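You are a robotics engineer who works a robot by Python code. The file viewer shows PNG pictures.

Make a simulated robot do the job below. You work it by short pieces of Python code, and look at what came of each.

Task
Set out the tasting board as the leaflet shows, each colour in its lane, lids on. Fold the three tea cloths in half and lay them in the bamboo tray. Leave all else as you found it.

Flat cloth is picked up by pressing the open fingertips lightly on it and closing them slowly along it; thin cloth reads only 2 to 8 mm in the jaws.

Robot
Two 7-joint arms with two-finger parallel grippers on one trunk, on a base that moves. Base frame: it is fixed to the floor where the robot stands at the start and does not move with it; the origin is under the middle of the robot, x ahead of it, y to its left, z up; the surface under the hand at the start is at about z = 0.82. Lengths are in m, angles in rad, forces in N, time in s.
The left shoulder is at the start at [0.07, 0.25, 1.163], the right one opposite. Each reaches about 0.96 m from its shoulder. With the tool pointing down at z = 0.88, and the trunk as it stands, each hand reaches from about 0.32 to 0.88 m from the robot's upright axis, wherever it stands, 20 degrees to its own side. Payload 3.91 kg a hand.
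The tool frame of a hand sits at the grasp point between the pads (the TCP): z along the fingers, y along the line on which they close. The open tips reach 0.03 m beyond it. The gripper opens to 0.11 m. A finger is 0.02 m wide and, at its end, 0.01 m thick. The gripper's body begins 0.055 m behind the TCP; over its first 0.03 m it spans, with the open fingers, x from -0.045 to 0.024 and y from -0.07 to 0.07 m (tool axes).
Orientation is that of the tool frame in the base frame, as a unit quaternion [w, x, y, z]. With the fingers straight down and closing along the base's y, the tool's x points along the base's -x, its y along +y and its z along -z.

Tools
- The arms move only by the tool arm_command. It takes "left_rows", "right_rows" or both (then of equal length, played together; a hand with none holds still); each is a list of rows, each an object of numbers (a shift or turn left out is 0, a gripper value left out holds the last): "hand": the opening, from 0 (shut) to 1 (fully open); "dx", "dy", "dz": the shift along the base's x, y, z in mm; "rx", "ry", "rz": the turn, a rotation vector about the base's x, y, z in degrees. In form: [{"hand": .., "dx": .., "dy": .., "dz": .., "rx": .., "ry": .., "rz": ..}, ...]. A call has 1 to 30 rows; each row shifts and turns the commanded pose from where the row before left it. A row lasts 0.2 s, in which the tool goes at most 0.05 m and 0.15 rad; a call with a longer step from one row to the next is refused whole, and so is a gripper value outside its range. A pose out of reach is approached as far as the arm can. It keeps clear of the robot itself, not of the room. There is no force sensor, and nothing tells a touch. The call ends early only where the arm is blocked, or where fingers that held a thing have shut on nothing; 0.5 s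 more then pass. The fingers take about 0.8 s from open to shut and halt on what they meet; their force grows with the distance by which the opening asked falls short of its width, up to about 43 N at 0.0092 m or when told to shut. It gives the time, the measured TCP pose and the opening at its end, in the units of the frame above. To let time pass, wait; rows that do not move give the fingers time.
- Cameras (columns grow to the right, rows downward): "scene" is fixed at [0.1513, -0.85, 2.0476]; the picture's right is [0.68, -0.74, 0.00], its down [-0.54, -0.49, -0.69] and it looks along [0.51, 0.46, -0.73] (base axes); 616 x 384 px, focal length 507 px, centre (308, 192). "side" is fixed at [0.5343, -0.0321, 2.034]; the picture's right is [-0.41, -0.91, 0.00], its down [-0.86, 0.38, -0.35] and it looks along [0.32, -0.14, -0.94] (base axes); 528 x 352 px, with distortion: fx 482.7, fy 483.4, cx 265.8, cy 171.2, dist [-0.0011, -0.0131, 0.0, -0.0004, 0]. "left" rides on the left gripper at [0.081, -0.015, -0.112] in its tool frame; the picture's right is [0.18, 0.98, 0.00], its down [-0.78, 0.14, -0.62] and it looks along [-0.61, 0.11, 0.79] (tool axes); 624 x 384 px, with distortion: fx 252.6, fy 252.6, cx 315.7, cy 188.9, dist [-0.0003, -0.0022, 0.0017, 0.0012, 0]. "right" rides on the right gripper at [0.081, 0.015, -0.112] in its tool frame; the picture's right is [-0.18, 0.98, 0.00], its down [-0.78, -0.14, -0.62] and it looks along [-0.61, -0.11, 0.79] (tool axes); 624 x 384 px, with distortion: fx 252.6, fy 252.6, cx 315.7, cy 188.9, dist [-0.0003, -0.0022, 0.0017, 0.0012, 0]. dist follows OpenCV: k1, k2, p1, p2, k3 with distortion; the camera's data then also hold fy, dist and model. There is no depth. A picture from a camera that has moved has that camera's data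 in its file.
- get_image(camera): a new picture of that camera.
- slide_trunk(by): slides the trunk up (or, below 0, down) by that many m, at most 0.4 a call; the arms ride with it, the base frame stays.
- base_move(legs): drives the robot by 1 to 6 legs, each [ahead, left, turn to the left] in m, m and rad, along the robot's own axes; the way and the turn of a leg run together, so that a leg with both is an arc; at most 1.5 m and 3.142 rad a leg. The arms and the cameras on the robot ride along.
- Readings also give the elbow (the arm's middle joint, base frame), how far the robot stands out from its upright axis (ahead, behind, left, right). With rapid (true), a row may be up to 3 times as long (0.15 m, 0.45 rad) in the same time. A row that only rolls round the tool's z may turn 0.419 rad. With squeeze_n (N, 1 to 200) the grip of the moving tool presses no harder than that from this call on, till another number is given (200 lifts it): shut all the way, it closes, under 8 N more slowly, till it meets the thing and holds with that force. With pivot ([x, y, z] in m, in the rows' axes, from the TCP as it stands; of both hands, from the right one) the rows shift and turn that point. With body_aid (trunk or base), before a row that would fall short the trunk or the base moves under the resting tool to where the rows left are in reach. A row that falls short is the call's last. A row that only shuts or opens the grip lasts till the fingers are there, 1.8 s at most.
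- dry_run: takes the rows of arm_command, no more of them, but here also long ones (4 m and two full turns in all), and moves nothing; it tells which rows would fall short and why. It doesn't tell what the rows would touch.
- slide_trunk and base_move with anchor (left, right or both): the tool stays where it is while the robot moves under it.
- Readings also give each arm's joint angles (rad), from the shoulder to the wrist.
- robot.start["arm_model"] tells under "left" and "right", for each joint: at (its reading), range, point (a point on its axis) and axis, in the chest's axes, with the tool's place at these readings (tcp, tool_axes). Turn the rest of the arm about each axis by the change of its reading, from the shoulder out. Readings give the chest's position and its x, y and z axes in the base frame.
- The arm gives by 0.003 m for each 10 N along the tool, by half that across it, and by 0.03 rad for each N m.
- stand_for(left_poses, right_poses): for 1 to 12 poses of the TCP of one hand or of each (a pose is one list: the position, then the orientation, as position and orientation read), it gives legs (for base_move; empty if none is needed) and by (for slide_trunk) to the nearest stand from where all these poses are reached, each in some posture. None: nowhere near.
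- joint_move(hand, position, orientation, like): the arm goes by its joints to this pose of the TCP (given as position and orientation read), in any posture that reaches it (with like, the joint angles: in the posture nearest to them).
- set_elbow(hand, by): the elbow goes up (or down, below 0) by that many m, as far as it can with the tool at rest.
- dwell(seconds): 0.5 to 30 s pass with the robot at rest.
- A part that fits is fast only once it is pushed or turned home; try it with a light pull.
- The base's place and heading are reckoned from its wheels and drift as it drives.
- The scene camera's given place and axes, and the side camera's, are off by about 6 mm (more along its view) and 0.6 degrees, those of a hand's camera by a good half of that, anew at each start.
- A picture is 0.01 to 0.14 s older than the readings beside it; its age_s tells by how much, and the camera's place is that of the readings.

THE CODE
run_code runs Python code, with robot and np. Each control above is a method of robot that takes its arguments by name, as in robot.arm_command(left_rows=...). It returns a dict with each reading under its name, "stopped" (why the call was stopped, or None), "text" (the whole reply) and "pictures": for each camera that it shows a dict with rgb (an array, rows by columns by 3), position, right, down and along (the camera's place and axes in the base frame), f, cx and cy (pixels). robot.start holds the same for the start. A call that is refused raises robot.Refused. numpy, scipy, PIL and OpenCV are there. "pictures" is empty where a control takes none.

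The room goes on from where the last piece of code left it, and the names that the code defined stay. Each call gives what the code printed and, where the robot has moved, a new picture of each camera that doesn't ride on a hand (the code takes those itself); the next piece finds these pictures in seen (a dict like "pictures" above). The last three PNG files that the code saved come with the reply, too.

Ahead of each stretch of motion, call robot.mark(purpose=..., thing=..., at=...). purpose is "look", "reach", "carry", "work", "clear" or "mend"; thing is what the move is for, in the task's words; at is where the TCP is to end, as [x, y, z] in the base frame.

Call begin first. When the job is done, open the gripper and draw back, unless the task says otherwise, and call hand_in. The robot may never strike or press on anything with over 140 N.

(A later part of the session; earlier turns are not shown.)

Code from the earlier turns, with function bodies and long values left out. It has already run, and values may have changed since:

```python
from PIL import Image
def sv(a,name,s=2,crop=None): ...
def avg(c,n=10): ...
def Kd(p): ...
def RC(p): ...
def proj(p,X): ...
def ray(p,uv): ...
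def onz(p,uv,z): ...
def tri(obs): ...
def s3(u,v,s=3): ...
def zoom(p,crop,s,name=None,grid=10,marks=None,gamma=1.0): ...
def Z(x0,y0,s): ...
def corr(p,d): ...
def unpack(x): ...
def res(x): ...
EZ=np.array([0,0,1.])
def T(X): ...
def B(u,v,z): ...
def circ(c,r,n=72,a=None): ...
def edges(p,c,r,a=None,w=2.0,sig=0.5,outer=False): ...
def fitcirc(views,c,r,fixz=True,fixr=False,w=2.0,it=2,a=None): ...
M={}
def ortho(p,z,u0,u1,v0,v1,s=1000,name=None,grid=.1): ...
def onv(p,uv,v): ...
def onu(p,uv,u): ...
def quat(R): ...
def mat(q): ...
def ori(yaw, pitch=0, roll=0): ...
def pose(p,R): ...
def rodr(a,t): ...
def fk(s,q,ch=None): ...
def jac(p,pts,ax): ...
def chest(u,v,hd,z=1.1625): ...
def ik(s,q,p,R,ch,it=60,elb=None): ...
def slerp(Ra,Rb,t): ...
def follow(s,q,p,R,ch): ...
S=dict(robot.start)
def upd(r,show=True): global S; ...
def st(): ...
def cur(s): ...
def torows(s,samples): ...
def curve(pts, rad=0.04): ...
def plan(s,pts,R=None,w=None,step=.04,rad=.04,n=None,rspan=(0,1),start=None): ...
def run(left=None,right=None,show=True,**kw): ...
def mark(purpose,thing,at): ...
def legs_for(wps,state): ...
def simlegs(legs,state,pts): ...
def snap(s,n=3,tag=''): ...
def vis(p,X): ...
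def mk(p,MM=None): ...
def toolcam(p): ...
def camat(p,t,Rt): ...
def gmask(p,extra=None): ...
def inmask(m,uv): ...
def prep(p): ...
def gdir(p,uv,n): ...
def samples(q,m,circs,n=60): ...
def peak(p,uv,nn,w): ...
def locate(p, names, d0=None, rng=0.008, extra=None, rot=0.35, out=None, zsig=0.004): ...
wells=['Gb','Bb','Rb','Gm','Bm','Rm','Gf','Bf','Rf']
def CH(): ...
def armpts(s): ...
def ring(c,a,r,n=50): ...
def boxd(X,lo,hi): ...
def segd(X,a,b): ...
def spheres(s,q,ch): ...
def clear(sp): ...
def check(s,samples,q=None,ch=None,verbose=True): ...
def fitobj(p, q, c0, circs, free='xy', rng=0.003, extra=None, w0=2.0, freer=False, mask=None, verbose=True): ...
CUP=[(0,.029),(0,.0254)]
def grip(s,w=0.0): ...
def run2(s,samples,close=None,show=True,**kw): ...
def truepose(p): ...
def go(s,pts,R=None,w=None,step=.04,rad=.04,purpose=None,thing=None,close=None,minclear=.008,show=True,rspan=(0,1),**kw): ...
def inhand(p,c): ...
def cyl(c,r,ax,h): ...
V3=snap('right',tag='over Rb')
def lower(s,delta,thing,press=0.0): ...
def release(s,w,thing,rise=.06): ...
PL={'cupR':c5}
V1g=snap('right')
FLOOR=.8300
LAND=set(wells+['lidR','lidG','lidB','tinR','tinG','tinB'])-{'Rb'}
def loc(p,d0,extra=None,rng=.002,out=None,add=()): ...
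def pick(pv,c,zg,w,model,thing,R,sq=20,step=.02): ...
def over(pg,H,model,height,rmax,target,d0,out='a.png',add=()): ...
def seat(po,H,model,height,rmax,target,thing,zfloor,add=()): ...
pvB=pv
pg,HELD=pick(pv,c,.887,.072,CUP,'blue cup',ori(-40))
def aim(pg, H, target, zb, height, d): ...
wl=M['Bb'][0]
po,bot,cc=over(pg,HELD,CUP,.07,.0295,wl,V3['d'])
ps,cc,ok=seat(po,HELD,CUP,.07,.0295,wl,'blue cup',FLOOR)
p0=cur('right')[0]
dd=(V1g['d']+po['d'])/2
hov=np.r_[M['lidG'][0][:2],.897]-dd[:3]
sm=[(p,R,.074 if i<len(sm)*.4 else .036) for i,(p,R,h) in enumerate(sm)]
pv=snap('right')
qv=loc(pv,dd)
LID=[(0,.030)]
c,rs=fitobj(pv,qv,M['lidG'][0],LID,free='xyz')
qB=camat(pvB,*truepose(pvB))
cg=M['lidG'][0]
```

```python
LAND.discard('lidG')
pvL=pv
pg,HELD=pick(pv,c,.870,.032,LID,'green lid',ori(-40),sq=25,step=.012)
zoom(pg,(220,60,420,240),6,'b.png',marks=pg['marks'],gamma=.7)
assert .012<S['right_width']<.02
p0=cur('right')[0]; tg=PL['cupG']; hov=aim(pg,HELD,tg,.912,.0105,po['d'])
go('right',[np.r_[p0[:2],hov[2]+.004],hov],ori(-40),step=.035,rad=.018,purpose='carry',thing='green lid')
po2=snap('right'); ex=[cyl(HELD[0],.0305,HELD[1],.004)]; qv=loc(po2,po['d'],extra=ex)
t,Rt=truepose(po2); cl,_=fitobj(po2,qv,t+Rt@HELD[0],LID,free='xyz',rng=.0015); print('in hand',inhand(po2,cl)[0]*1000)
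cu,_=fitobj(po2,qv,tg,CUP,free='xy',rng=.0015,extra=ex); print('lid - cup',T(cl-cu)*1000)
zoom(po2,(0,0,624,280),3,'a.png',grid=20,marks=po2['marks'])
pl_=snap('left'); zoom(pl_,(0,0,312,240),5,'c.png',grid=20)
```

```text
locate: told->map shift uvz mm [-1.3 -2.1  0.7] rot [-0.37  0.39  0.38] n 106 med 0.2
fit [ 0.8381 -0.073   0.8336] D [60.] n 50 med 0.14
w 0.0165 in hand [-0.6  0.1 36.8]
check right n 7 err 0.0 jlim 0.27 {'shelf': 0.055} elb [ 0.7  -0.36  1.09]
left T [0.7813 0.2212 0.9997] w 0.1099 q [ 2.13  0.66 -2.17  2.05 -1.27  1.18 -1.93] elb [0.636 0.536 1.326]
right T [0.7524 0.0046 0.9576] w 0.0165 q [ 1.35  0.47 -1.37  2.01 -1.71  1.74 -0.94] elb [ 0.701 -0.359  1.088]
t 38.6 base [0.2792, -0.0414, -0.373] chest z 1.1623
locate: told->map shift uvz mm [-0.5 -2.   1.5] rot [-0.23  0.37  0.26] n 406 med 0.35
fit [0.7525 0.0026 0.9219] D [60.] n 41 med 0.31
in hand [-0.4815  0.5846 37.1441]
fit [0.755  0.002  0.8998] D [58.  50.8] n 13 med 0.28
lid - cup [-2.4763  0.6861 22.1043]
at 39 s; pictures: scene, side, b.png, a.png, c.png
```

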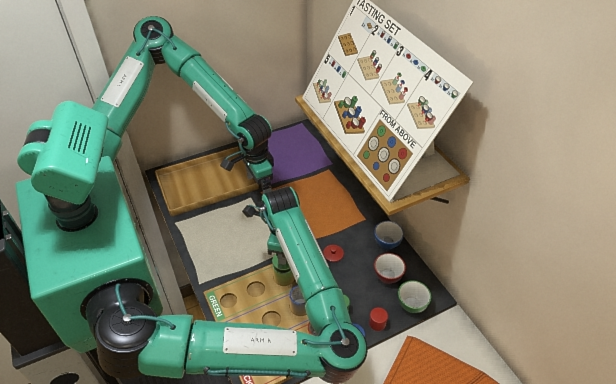

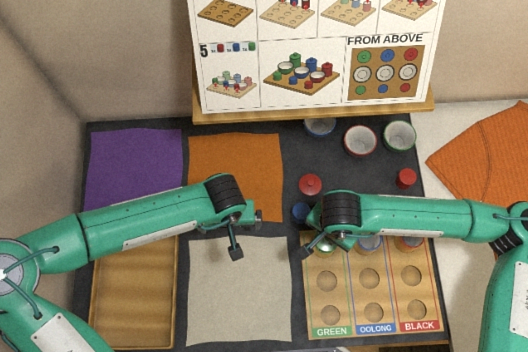

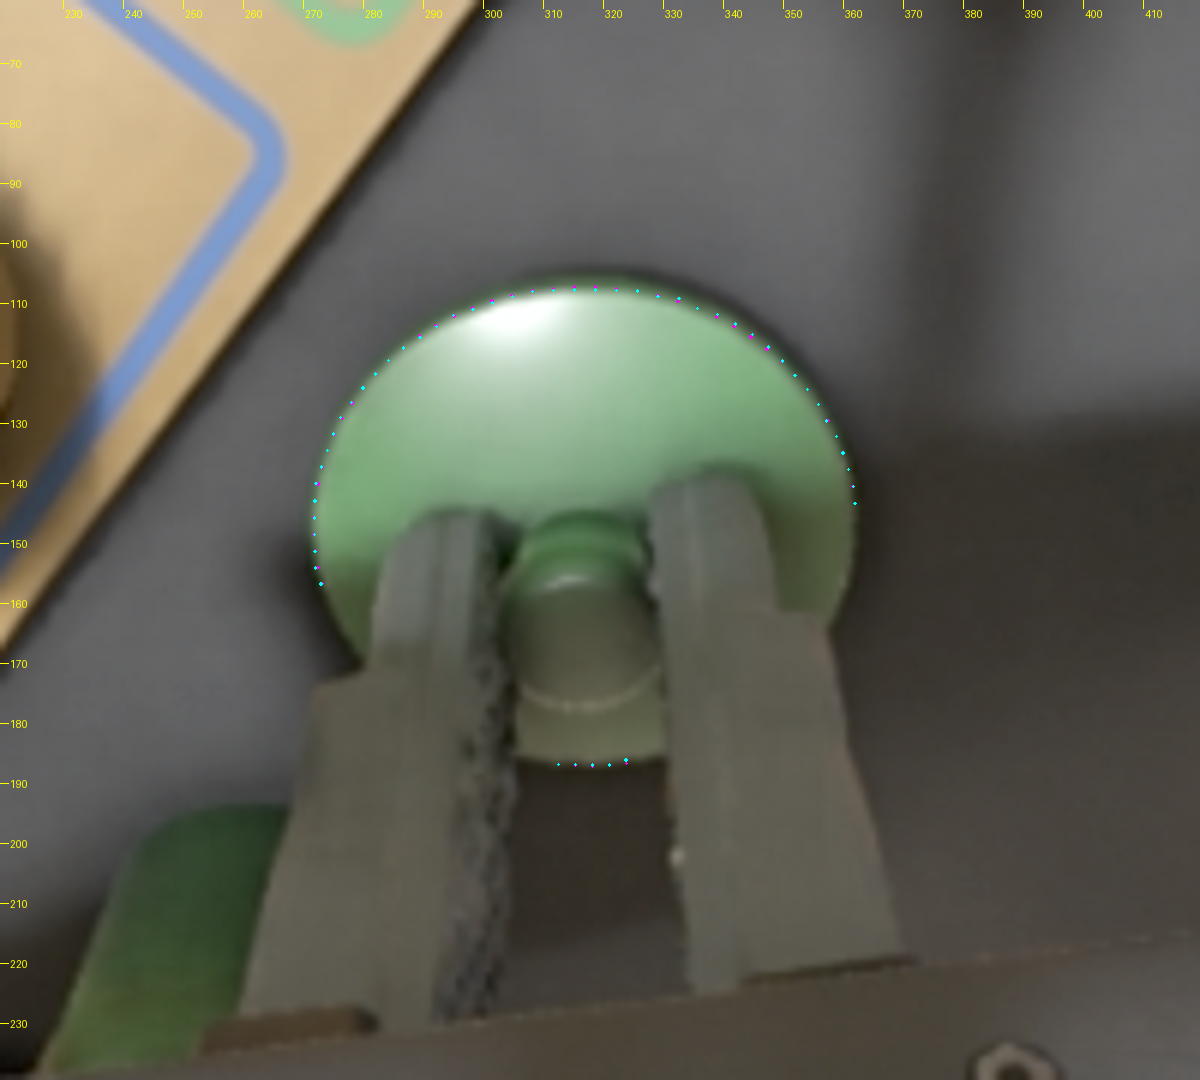

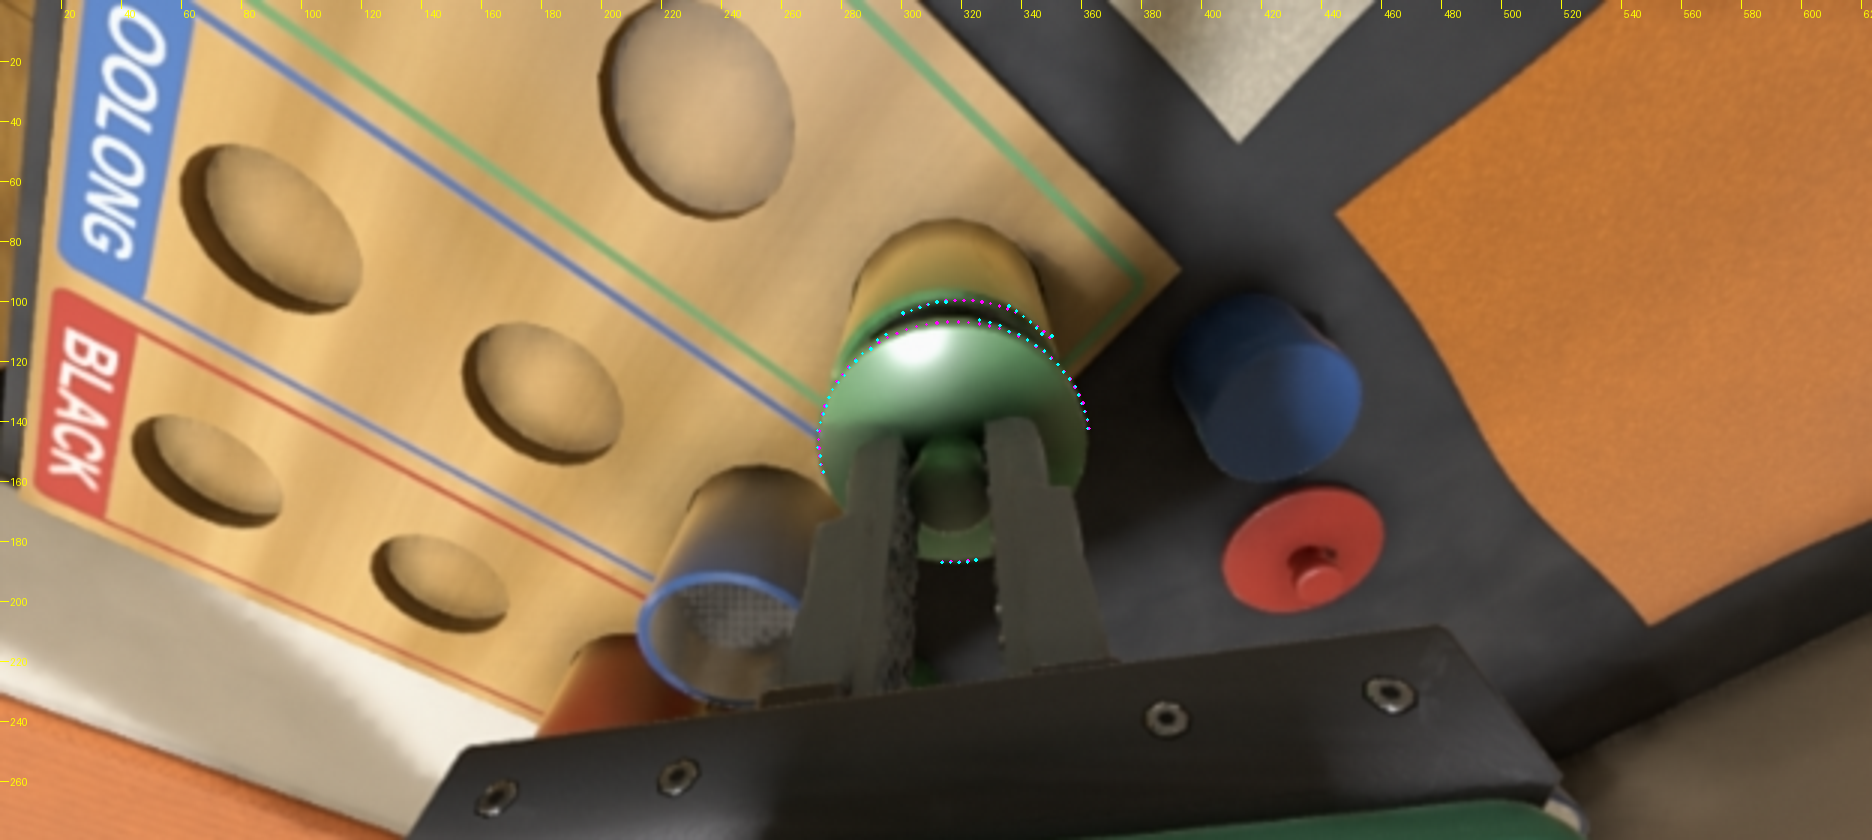

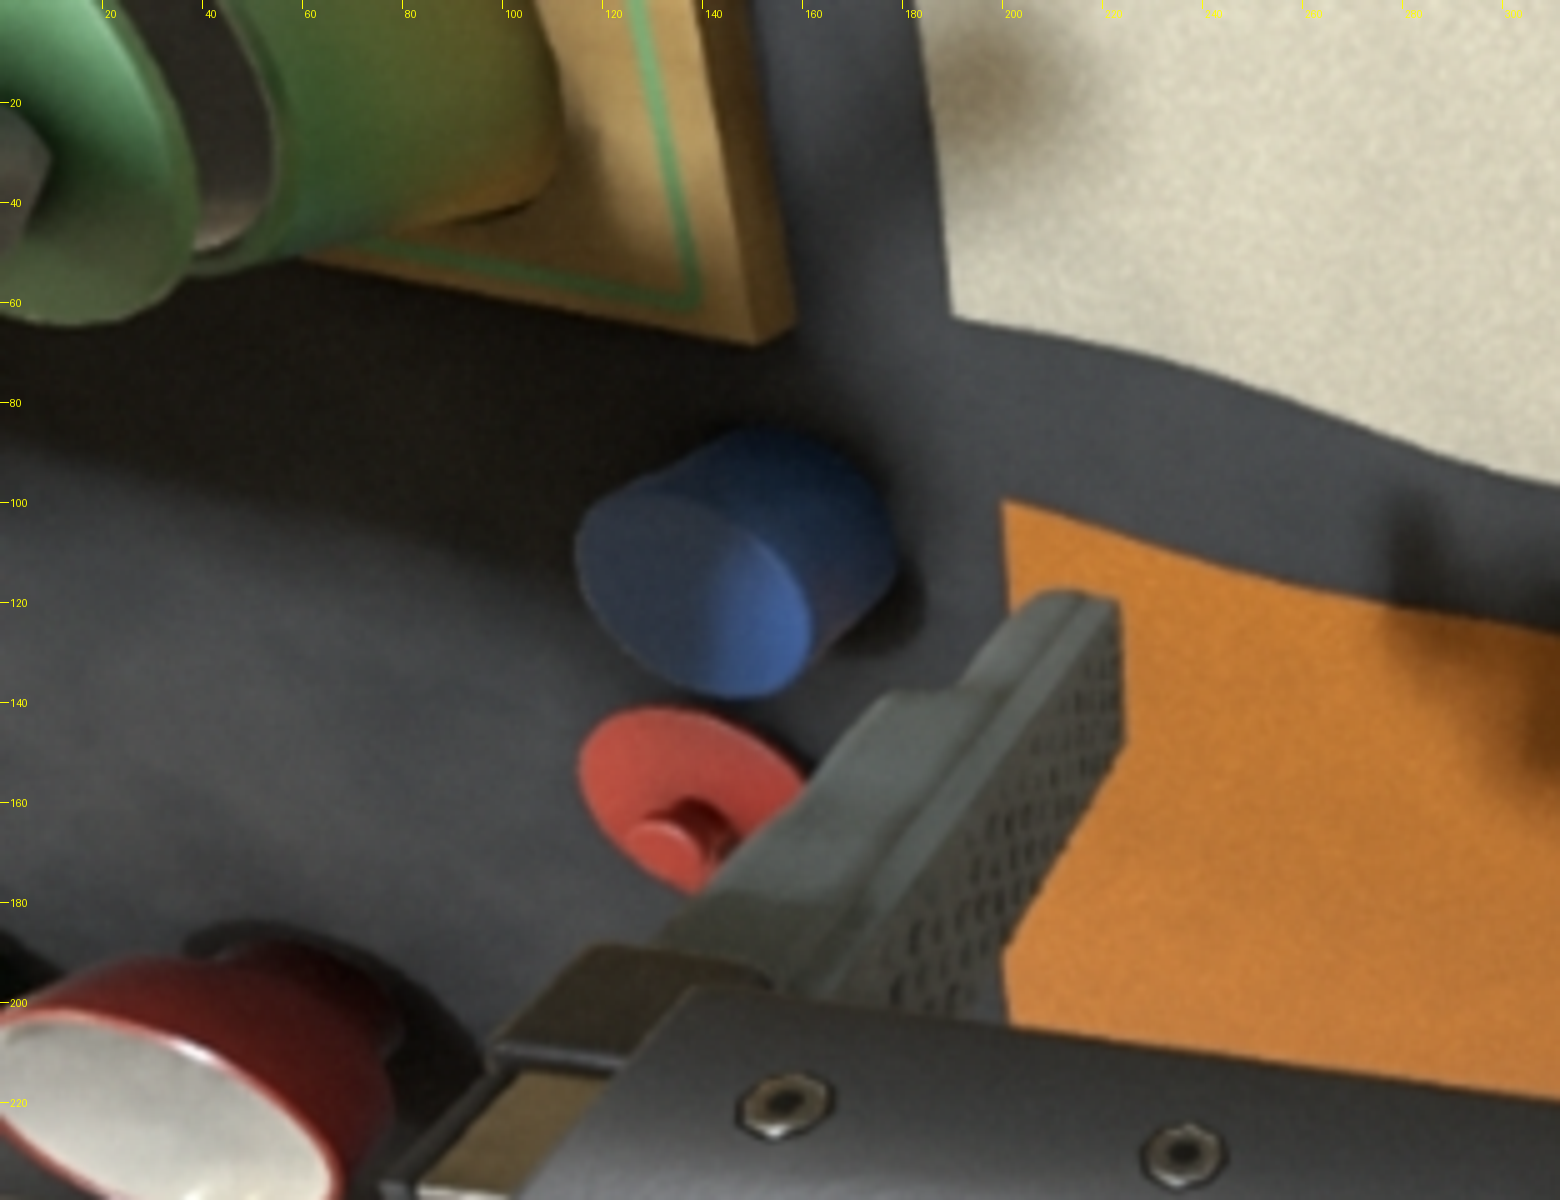

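```python
def tcam(p): return camat(p,*truepose(p))
for nm,vs in(('cupG',[po,ps]),('cupB',[pvL]),('cupR',[pvL])):
    for v in vs:
        cc,_=fitobj(v,tcam(v),np.r_[PL[nm][:2],.900],CUP,free='xy',rng=.001)
    print(nm,T(PL[nm]),T(cc))
cg,_=fitobj(ps,tcam(ps),np.r_[PL['cupG'][:2],.900],CUP,free='xy',rng=.001)
tg=(cg+PL['cupG'])/2
print(T(cl-tg)*1000)
cl2=t+Rt@HELD[0]; print(T(cl2-tg)*1000)
zoom(po2,(260,60,380,200),8,'b.png',marks=[proj(qv,circ(np.r_[tg[:2],.9],r)) for r in(.029,.0254)],gamma=.7)
lower('right',np.r_[tg[:2],.9035]-(cl+cl2)/2,'green lid')
p=snap('right'); q=loc(p,po2['d'],extra=ex); t,Rt=truepose(p); cl,_=fitobj(p,q,t+Rt@HELD[0],LID,free='xyz',rng=.0015); print('in hand',inhand(p,cl)[0]*1000,'lid - cup',T(cl-tg)*1000)
zoom(p,(260,60,380,200),8,'a.png',gamma=.7)
pl_=snap('left'); zoom(pl_,(0,0,160,100),8,'c.png',grid=20,gamma=.7)
```

```text
fit [0.7505 0.0017 0.9   ] D [58.  50.8] n 89 med 0.21
fit [0.7505 0.0015 0.9   ] D [58.  50.8] n 92 med 0.22
cupG [0.7513 0.0017 0.8998] [0.7505 0.0015 0.9   ]
fit [ 0.7524 -0.1023  0.9   ] D [58.  50.8] n 166 med 0.4
cupB [ 0.7515 -0.1028  0.8998] [ 0.7524 -0.1023  0.9   ]
fit [ 0.7524 -0.2048  0.9   ] D [58.  50.8] n 154 med 0.42
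cupR [ 0.7513 -0.2065  0.9   ] [ 0.7524 -0.2048  0.9   ]
fit [0.7505 0.0015 0.9   ] D [58.  50.8] n 92 med 0.22
[ 1.5596  1.0643 22.0075]
[ 1.3537  0.6593 22.3084]
short of aim mm [ 0.6 -0.2  0.3] w 0.0165 None
locate: told->map shift uvz mm [-1.  -2.3  1.4] rot [-0.23  0.39  0.29] n 390 med 0.37
fit [0.7513 0.0007 0.9032] D [60.] n 48 med 0.32
in hand [-1.1552  0.1529 37.4279] lid - cup [ 0.4086 -0.9231  3.3397]
at 40 s; pictures: scene, side, b.png, a.png, c.png
```

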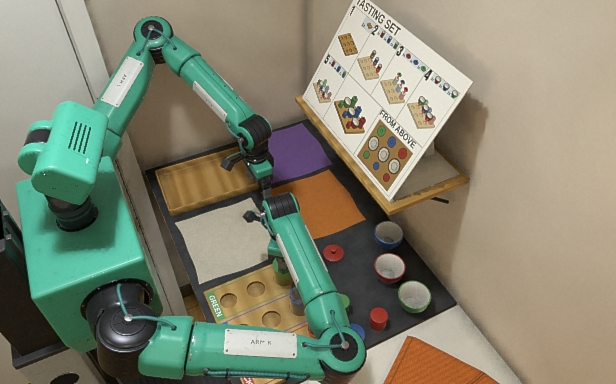

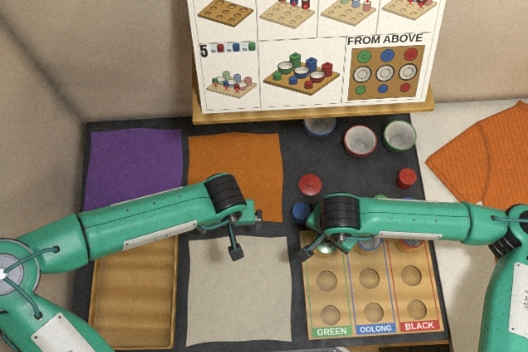

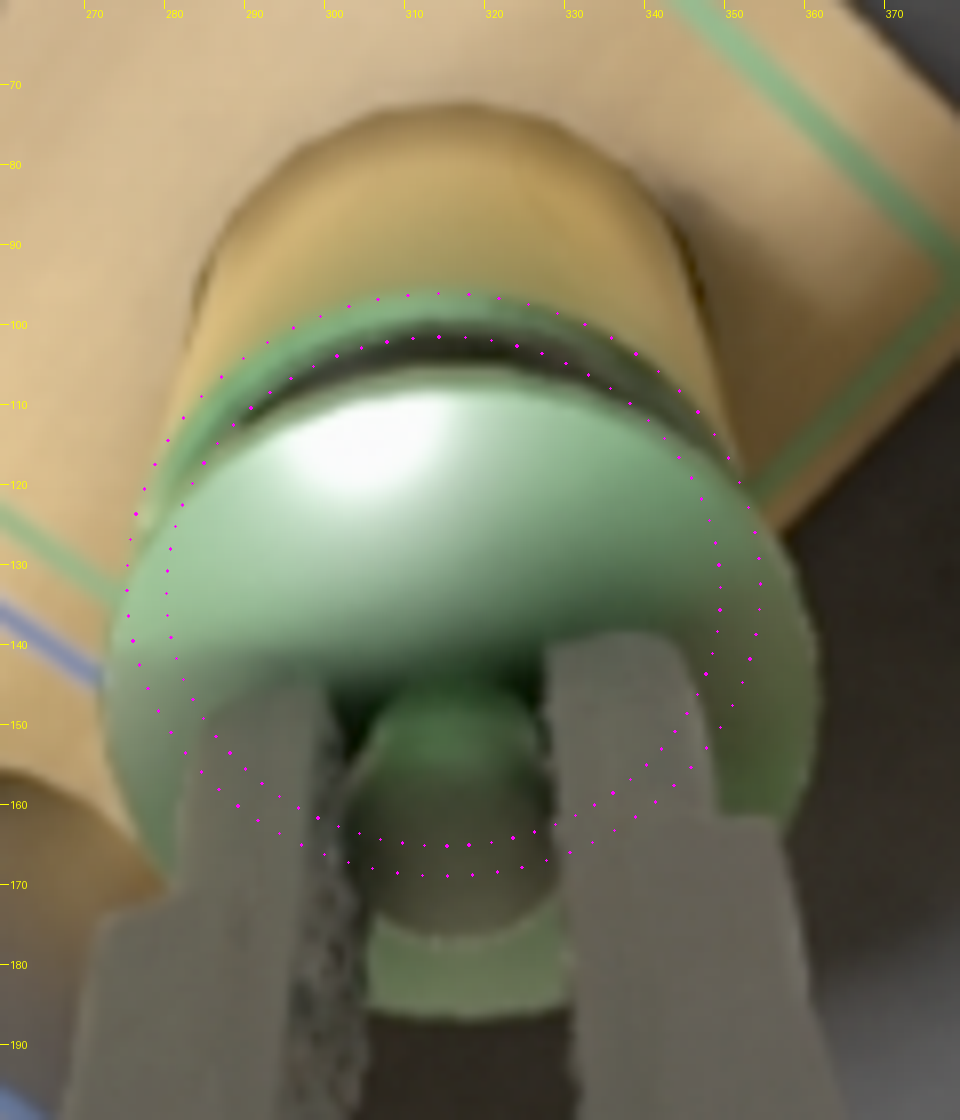

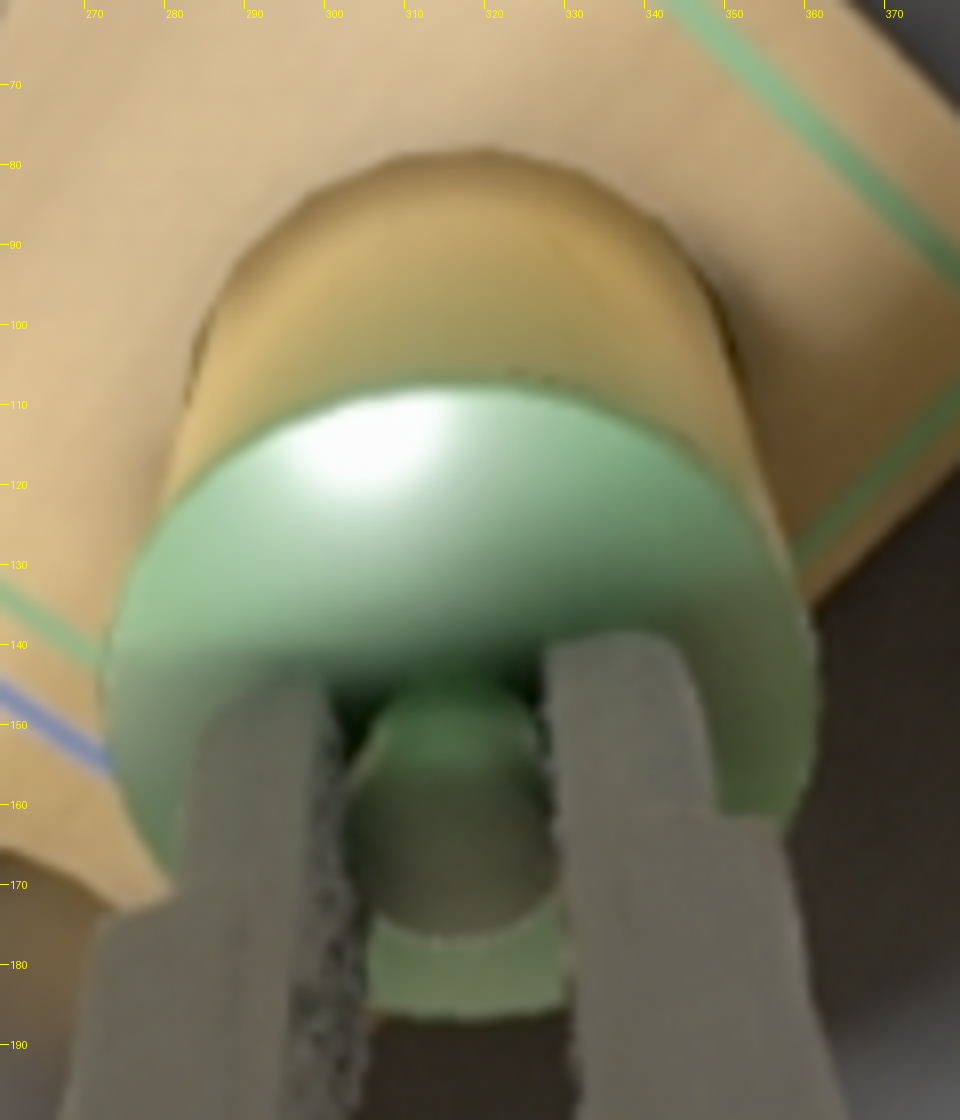

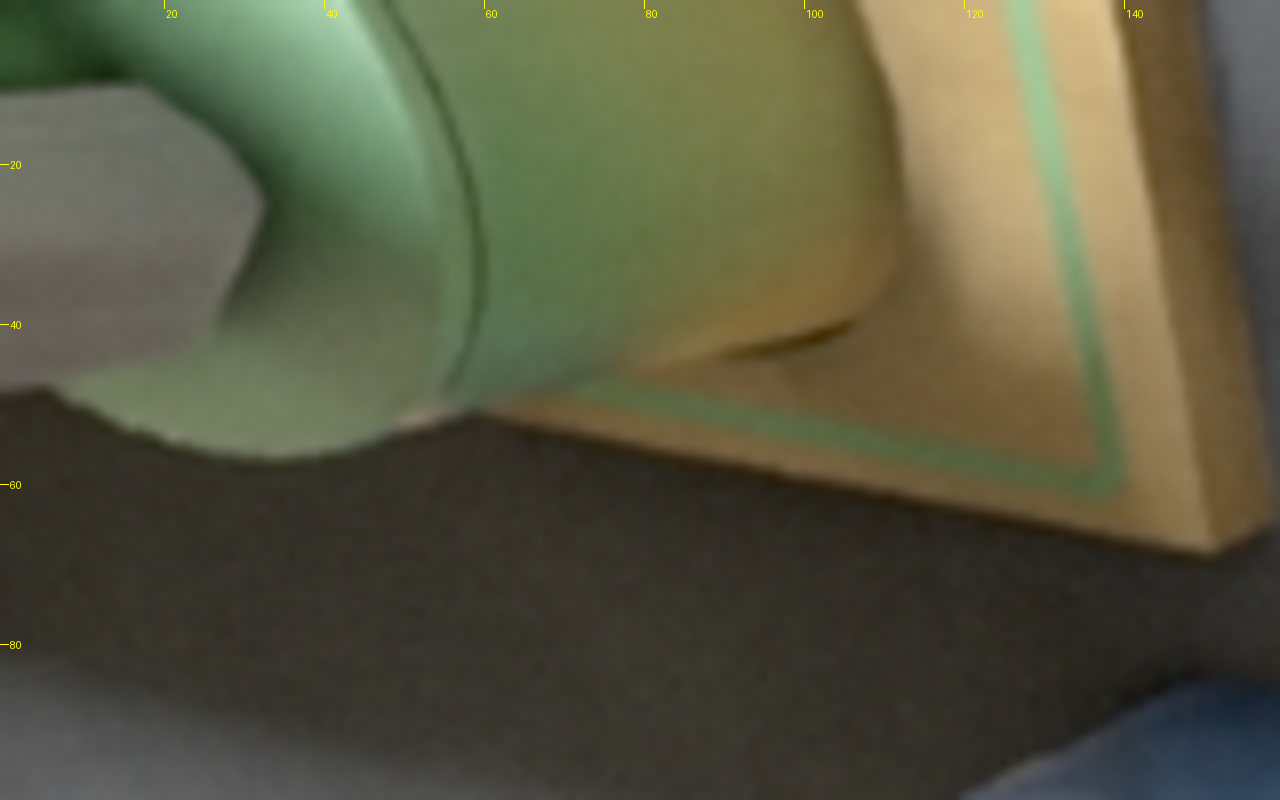

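```python
pa=pl_; z0=cur('right')[0].copy()
mark('work','green lid (press home)',z0-[0,0,.007])
upd(robot.arm_command(right_rows=[{'dz':-3.5},{'dz':-3.5},{'dz':0}]),False); print('pressed',T(cur('right')[0]-z0)*1000)
pb=snap('left'); p=snap('right'); q=loc(p,po2['d'],extra=ex); t,Rt=truepose(p); cl,_=fitobj(p,q,t+Rt@HELD[0],LID,free='xyz',rng=.0015); print('in hand',inhand(p,cl)[0]*1000,'lid - cup',T(cl-tg)*1000)
mark('work','green lid (light pull)',z0+[0,0,.003])
upd(robot.arm_command(right_rows=[{'dz':5},{'dz':4}]),False); print('pulled',T(cur('right')[0]-z0)*1000)
pc=snap('left')
Image.fromarray(np.vstack([np.array(zoom(x,(0,0,160,70),8,grid=20,gamma=.7)) for x in(pa,pb,pc)])).save('c.png')
```

```text
pressed [-0.3049  0.5263 -1.5   ]
locate: told->map shift uvz mm [-1.  -2.4  1.5] rot [-0.19  0.38  0.32] n 389 med 0.35
fit [0.7511 0.0009 0.9019] D [60.] n 47 med 0.19
in hand [-1.2214 -0.0336 37.4348] lid - cup [ 0.2054 -0.7068  1.9579]
pulled [-0.6441  0.2919  2.    ]
at 41 s; pictures: scene, side, c.png
```

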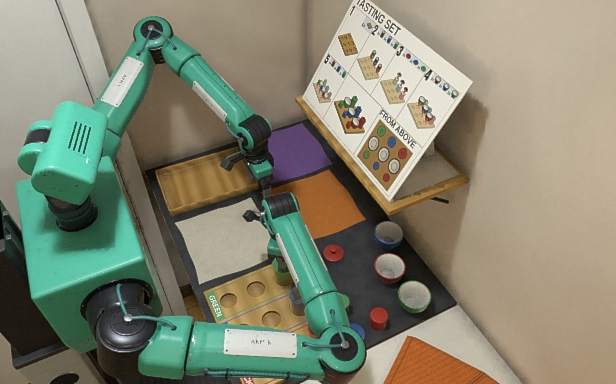

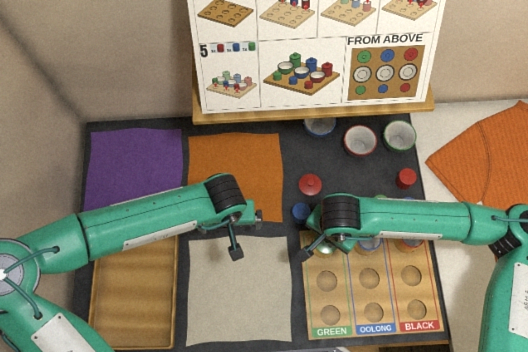

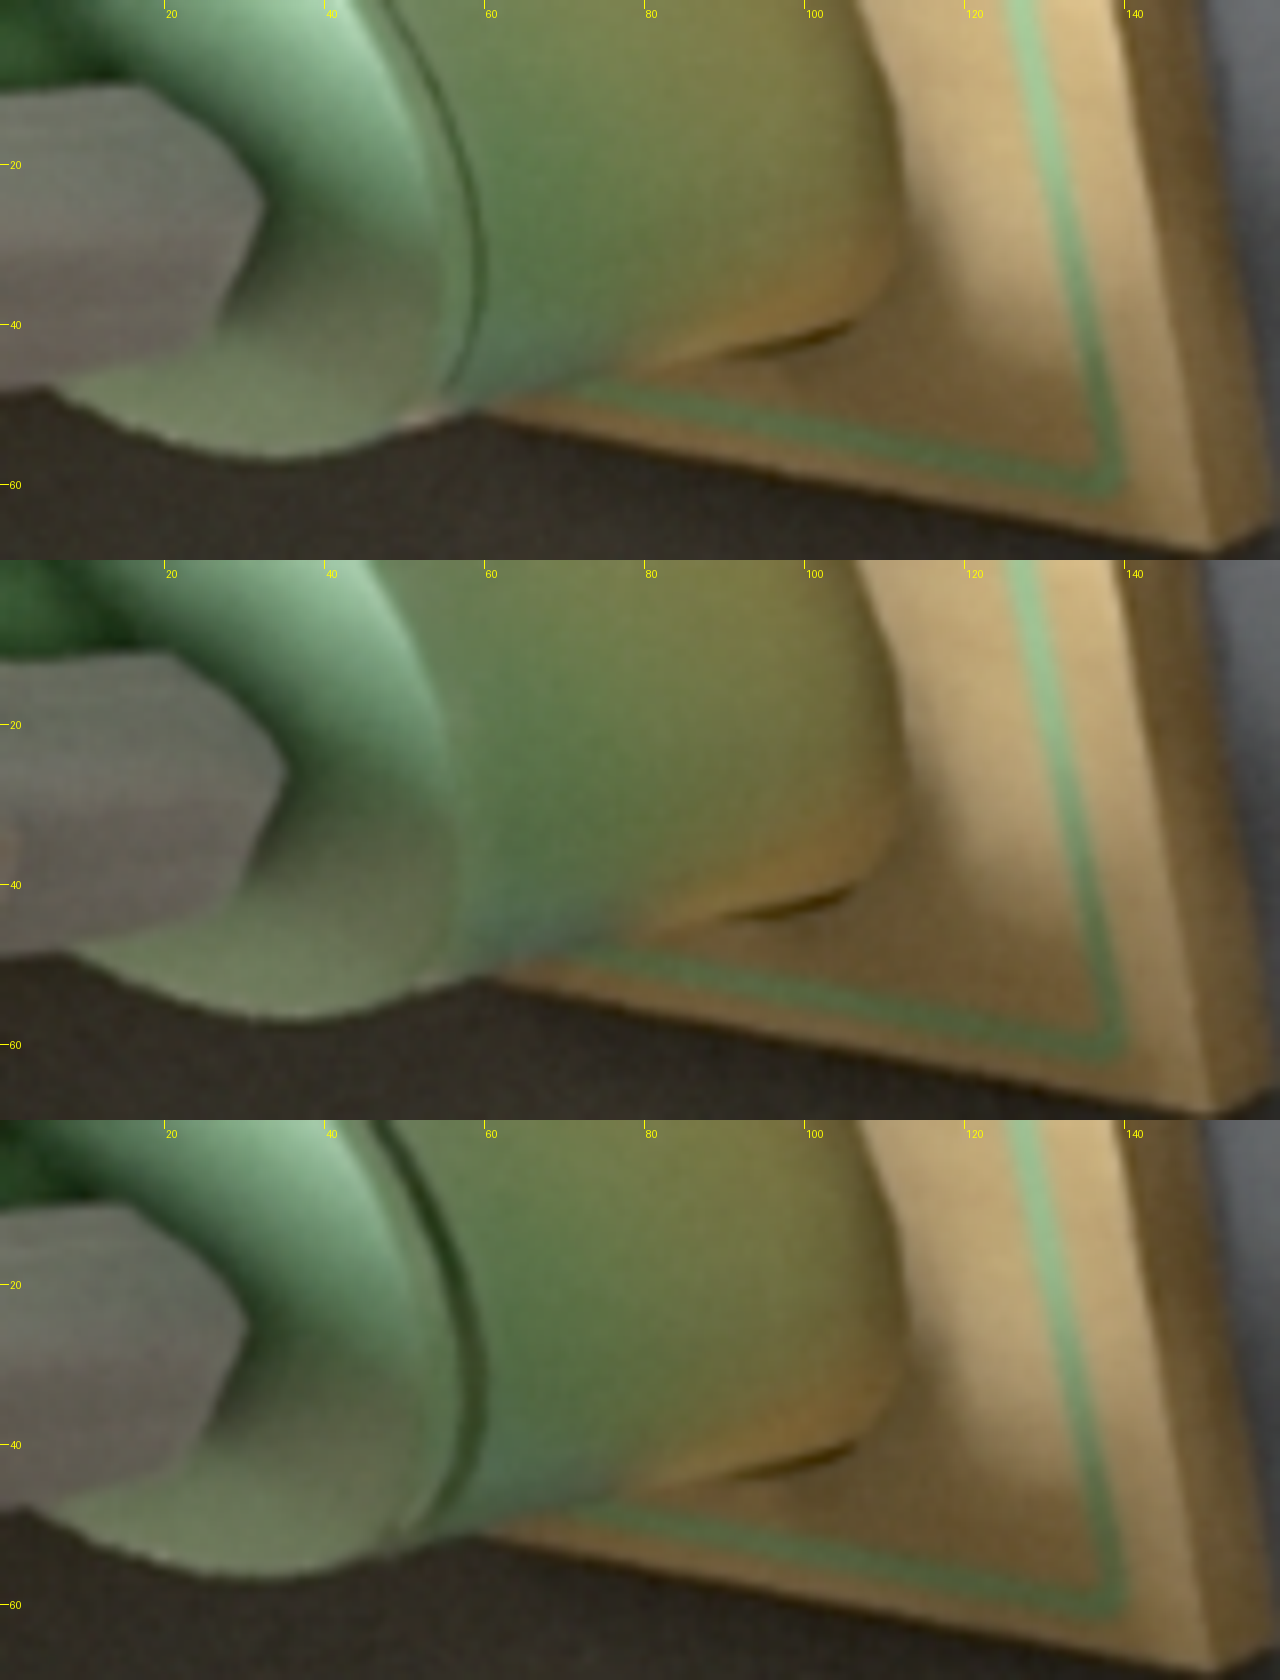

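```python
mark('work','green lid (lift clear, press home again)',z0-[0,0,.0015])
upd(robot.arm_command(right_rows=[{'dz':9},{'dz':0},{'dz':-6},{'dz':-6},{'dz':-4},{'dz':-4},{'dz':-4},{'dz':0},{'dz':0}]),False); print('pressed',T(cur('right')[0]-z0)*1000,S['stopped'])
pb=snap('left'); p=snap('right'); q=loc(p,po2['d'],extra=ex); t,Rt=truepose(p); cl,_=fitobj(p,q,t+Rt@HELD[0],LID,free='xyz',rng=.0015); print('in hand',inhand(p,cl)[0]*1000,'lid - cup',T(cl-tg)*1000)
mark('work','green lid (light pull)',z0+[0,0,.002])
upd(robot.arm_command(right_rows=[{'dz':8},{'dz':6}]),False); print('pulled',T(cur('right')[0]-z0)*1000)
pc=snap('left')
Image.fromarray(np.vstack([np.array(zoom(x,(0,0,160,70),8,grid=20,gamma=.7)) for x in(pb,pc)])).save('c.png')
```

```text
pressed [-0.1288  0.0584 -3.2   ] None
locate: told->map shift uvz mm [-0.8 -2.1  1.4] rot [-0.29  0.3   0.34] n 386 med 0.38
fit [0.7514 0.0007 0.9025] D [60.] n 47 med 0.24
in hand [-1.0396 -0.1094 35.0696] lid - cup [ 0.4319 -0.8675  2.5626]
pulled [0.0936 0.0352 0.5   ]
at 44 s; pictures: scene, side, c.png
```

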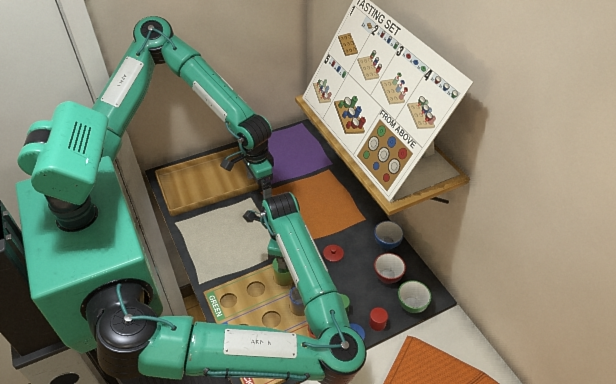

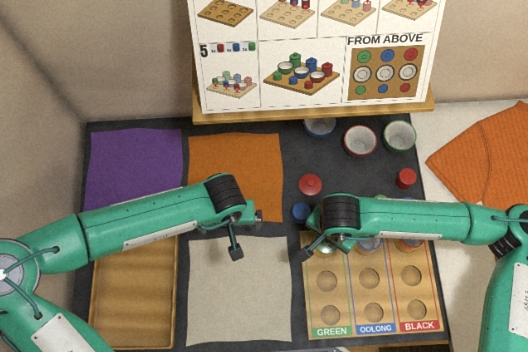

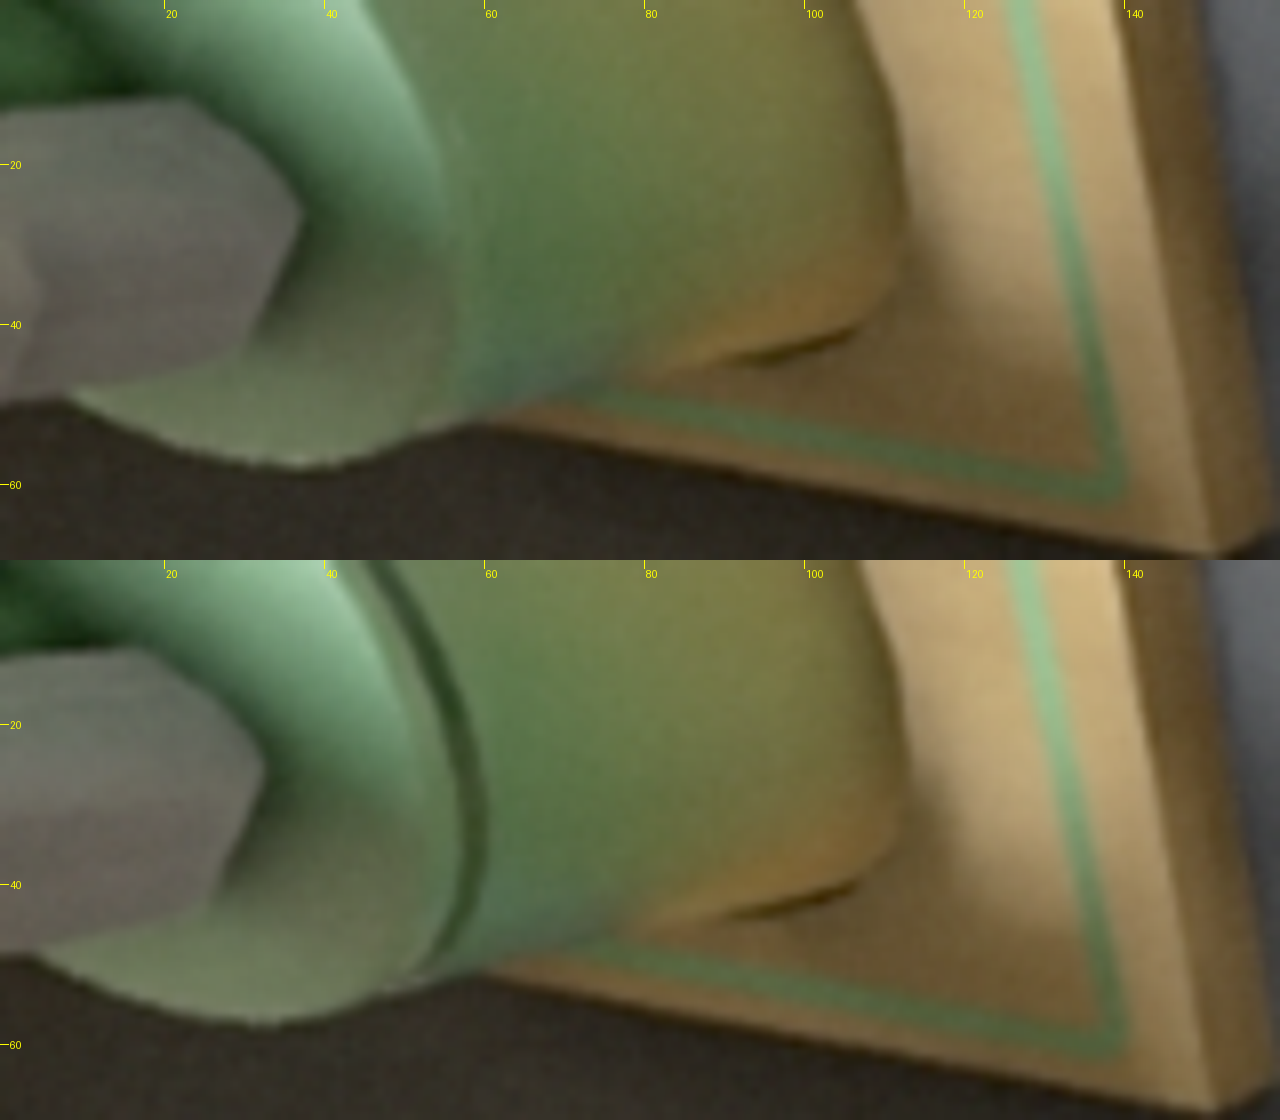

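```python
mark('carry','green lid',z0-[0,0,.0035])
upd(robot.arm_command(right_rows=[{'dz':-4.3}]),False)
release('right',.034,'green lid')
p=snap('right'); q=loc(p,po2['d'],extra=ex); cl,_=fitobj(p,q,np.r_[tg[:2],.902],LID,free='xyz',rng=.0015); PL['lidG']=cl
p0=cur('right')[0]; hov=np.r_[M['lidR'][0][:2],.895]-V1g['d'][:3]
go('right',[np.r_[p0[:2],.968],B(.84,.01,.96),np.r_[hov[:2],.925],hov],ori(-40),step=.035,rad=.025,purpose='reach',thing='red lid',show=False)
pv=snap('right'); qv=loc(pv,V1g['d'],add=[(B(1.0819,-.0191,.8767),.043),(B(1.0184,-.1199,.8767),.043)])
c,rs=fitobj(pv,qv,M['lidR'][0],LID,free='xyz')
zoom(pv,(0,0,624,280),3,'a.png',grid=20,marks=pv['marks'])
```

```text
locate: told->map shift uvz mm [-0.9 -2.3  1.8] rot [-0.25  0.35  0.35] n 379 med 0.36
fit [ 0.7511 -0.      0.9012] D [60.] n 47 med 0.13
check right n 8 err 0.0 jlim 0.26 {'shelf': 0.04} elb [ 0.72 -0.3   1.08]
locate: told->map shift uvz mm [-0.7 -2.   0.2] rot [-0.25  0.26  0.34] n 141 med 0.26
fit [0.9185 0.0181 0.8331] D [60.] n 65 med 0.3
at 47 s; pictures: scene, side, a.png
```

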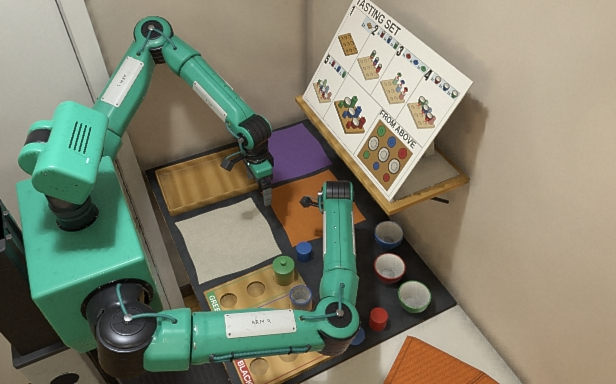

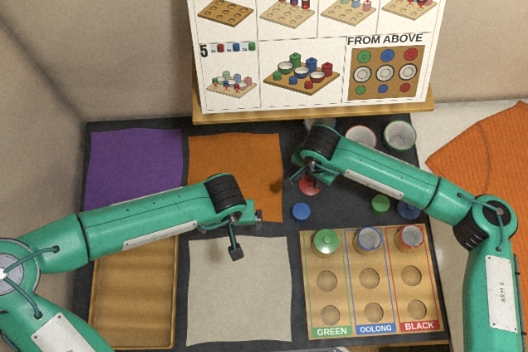

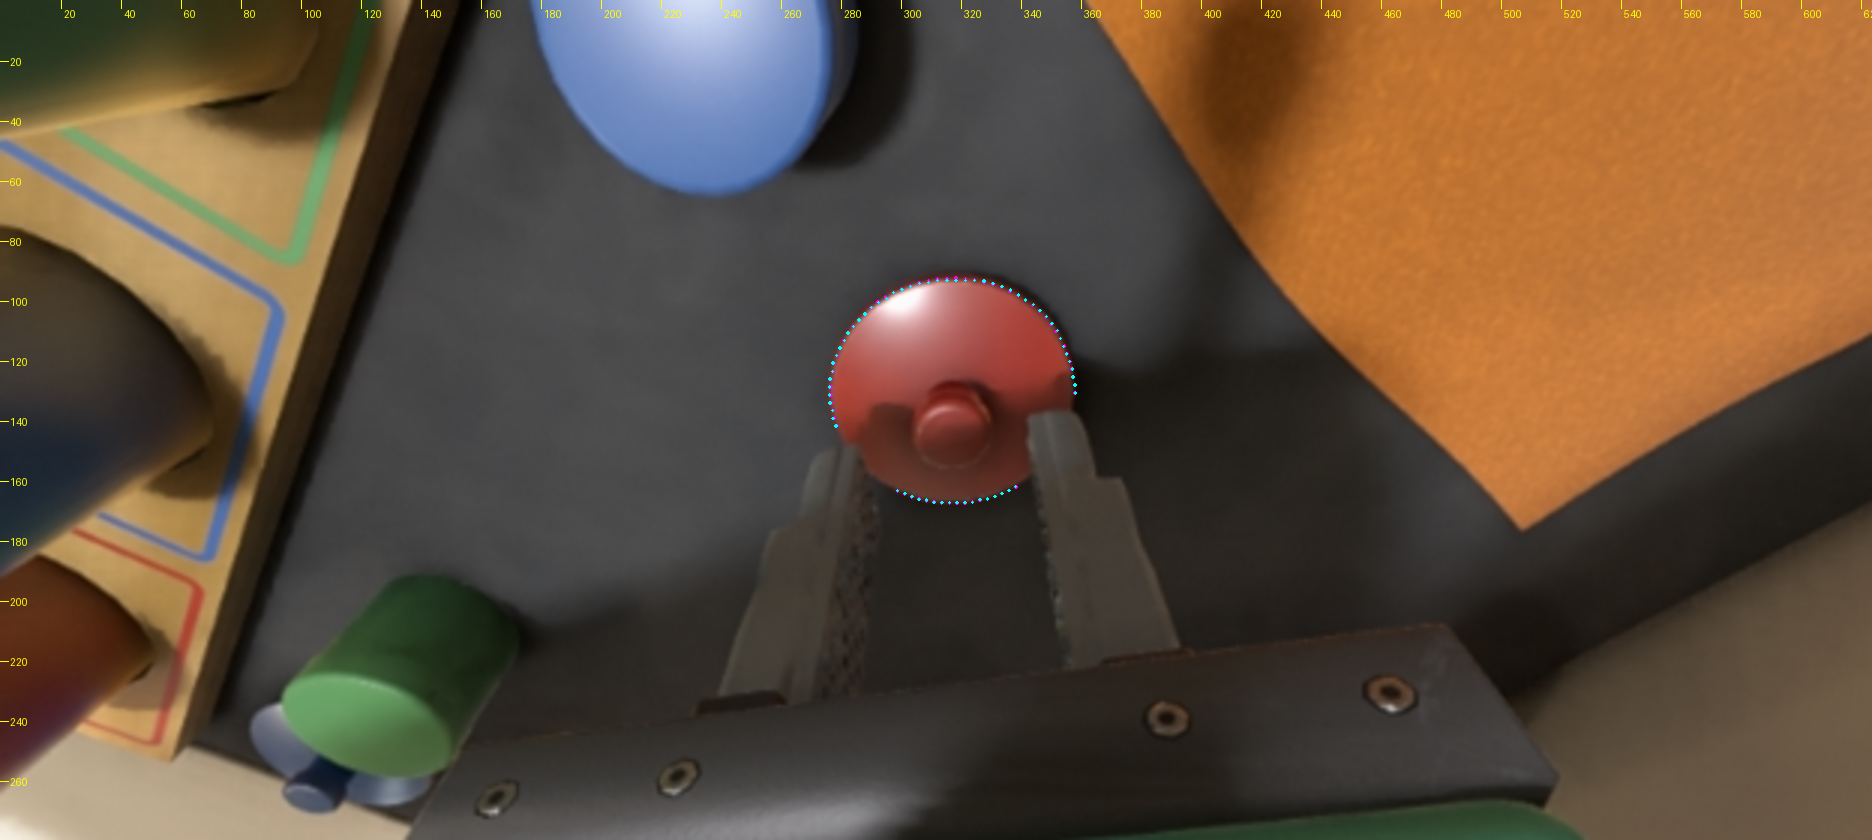

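```python
LAND.discard('lidR')
BW=[(B(1.0819,-.0191,.8767),.043),(B(1.0184,-.1199,.8767),.043)]
pg,HELD=pick(pv,c,.870,None,LID,'red lid',ori(-40),sq=25,step=.012)
assert .012<S['right_width']<.02
p0=cur('right')[0]; tg=np.r_[PL['cupR'][:2],.9]; hov=aim(pg,HELD,tg,.912,.0105,V3['d'])
go('right',[np.r_[p0[:2],.92],B(.87,-.07,.96),hov+[0,0,.003],hov],ori(-40),step=.04,rad=.03,purpose='carry',thing='red lid',show=False)
def lidover(d0,tg,out='a.png'):
    p=snap('right'); ex=[cyl(HELD[0],.0305,HELD[1],.004)]; q=loc(p,d0,extra=ex,add=[(tg,.029)])
    t,Rt=truepose(p); cl,_=fitobj(p,q,t+Rt@HELD[0],LID,free='xyz',rng=.0015); cl2=t+Rt@HELD[0]
    print('in hand',inhand(p,cl)[0]*1000,'lid - cup',T(cl-tg)*1000,T(cl2-tg)*1000)
    zoom(p,(140,0,500,220),5,out,grid=20,marks=p['marks']+[proj(q,circ(tg,r)) for r in(.029,.0254)]+[proj(q,vis(q,circ(*M[n]))) for n in wells[3:] if len(vis(q,circ(*M[n])))],gamma=.8)
    return p,(cl+cl2)/2
po,cl=lidover(V3['d'],tg)
```

```text
locate: told->map shift uvz mm [-1.1 -2.  -0.1] rot [-0.32  0.6   0.42] n 99 med 0.27
fit [0.9184 0.018  0.8324] D [60.] n 49 med 0.35
w 0.0165 in hand [-1.1  0.2 37.1]
check right n 11 err 0.0 jlim 0.3 {'shelf': 0.03} elb [ 0.56 -0.52  1.11]
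locate: told->map shift uvz mm [-0.7 -1.5  2.1] rot [-0.44  0.72  0.15] n 146 med 0.17
fit [ 0.7506 -0.2065  0.9213] D [60.] n 43 med 0.24
in hand [-0.5153  0.3473 38.097 ] lid - cup [-0.7003  0.0679 21.2928] [-0.3129 -0.3869 22.2425]
at 52 s; pictures: scene, side, a.png
```

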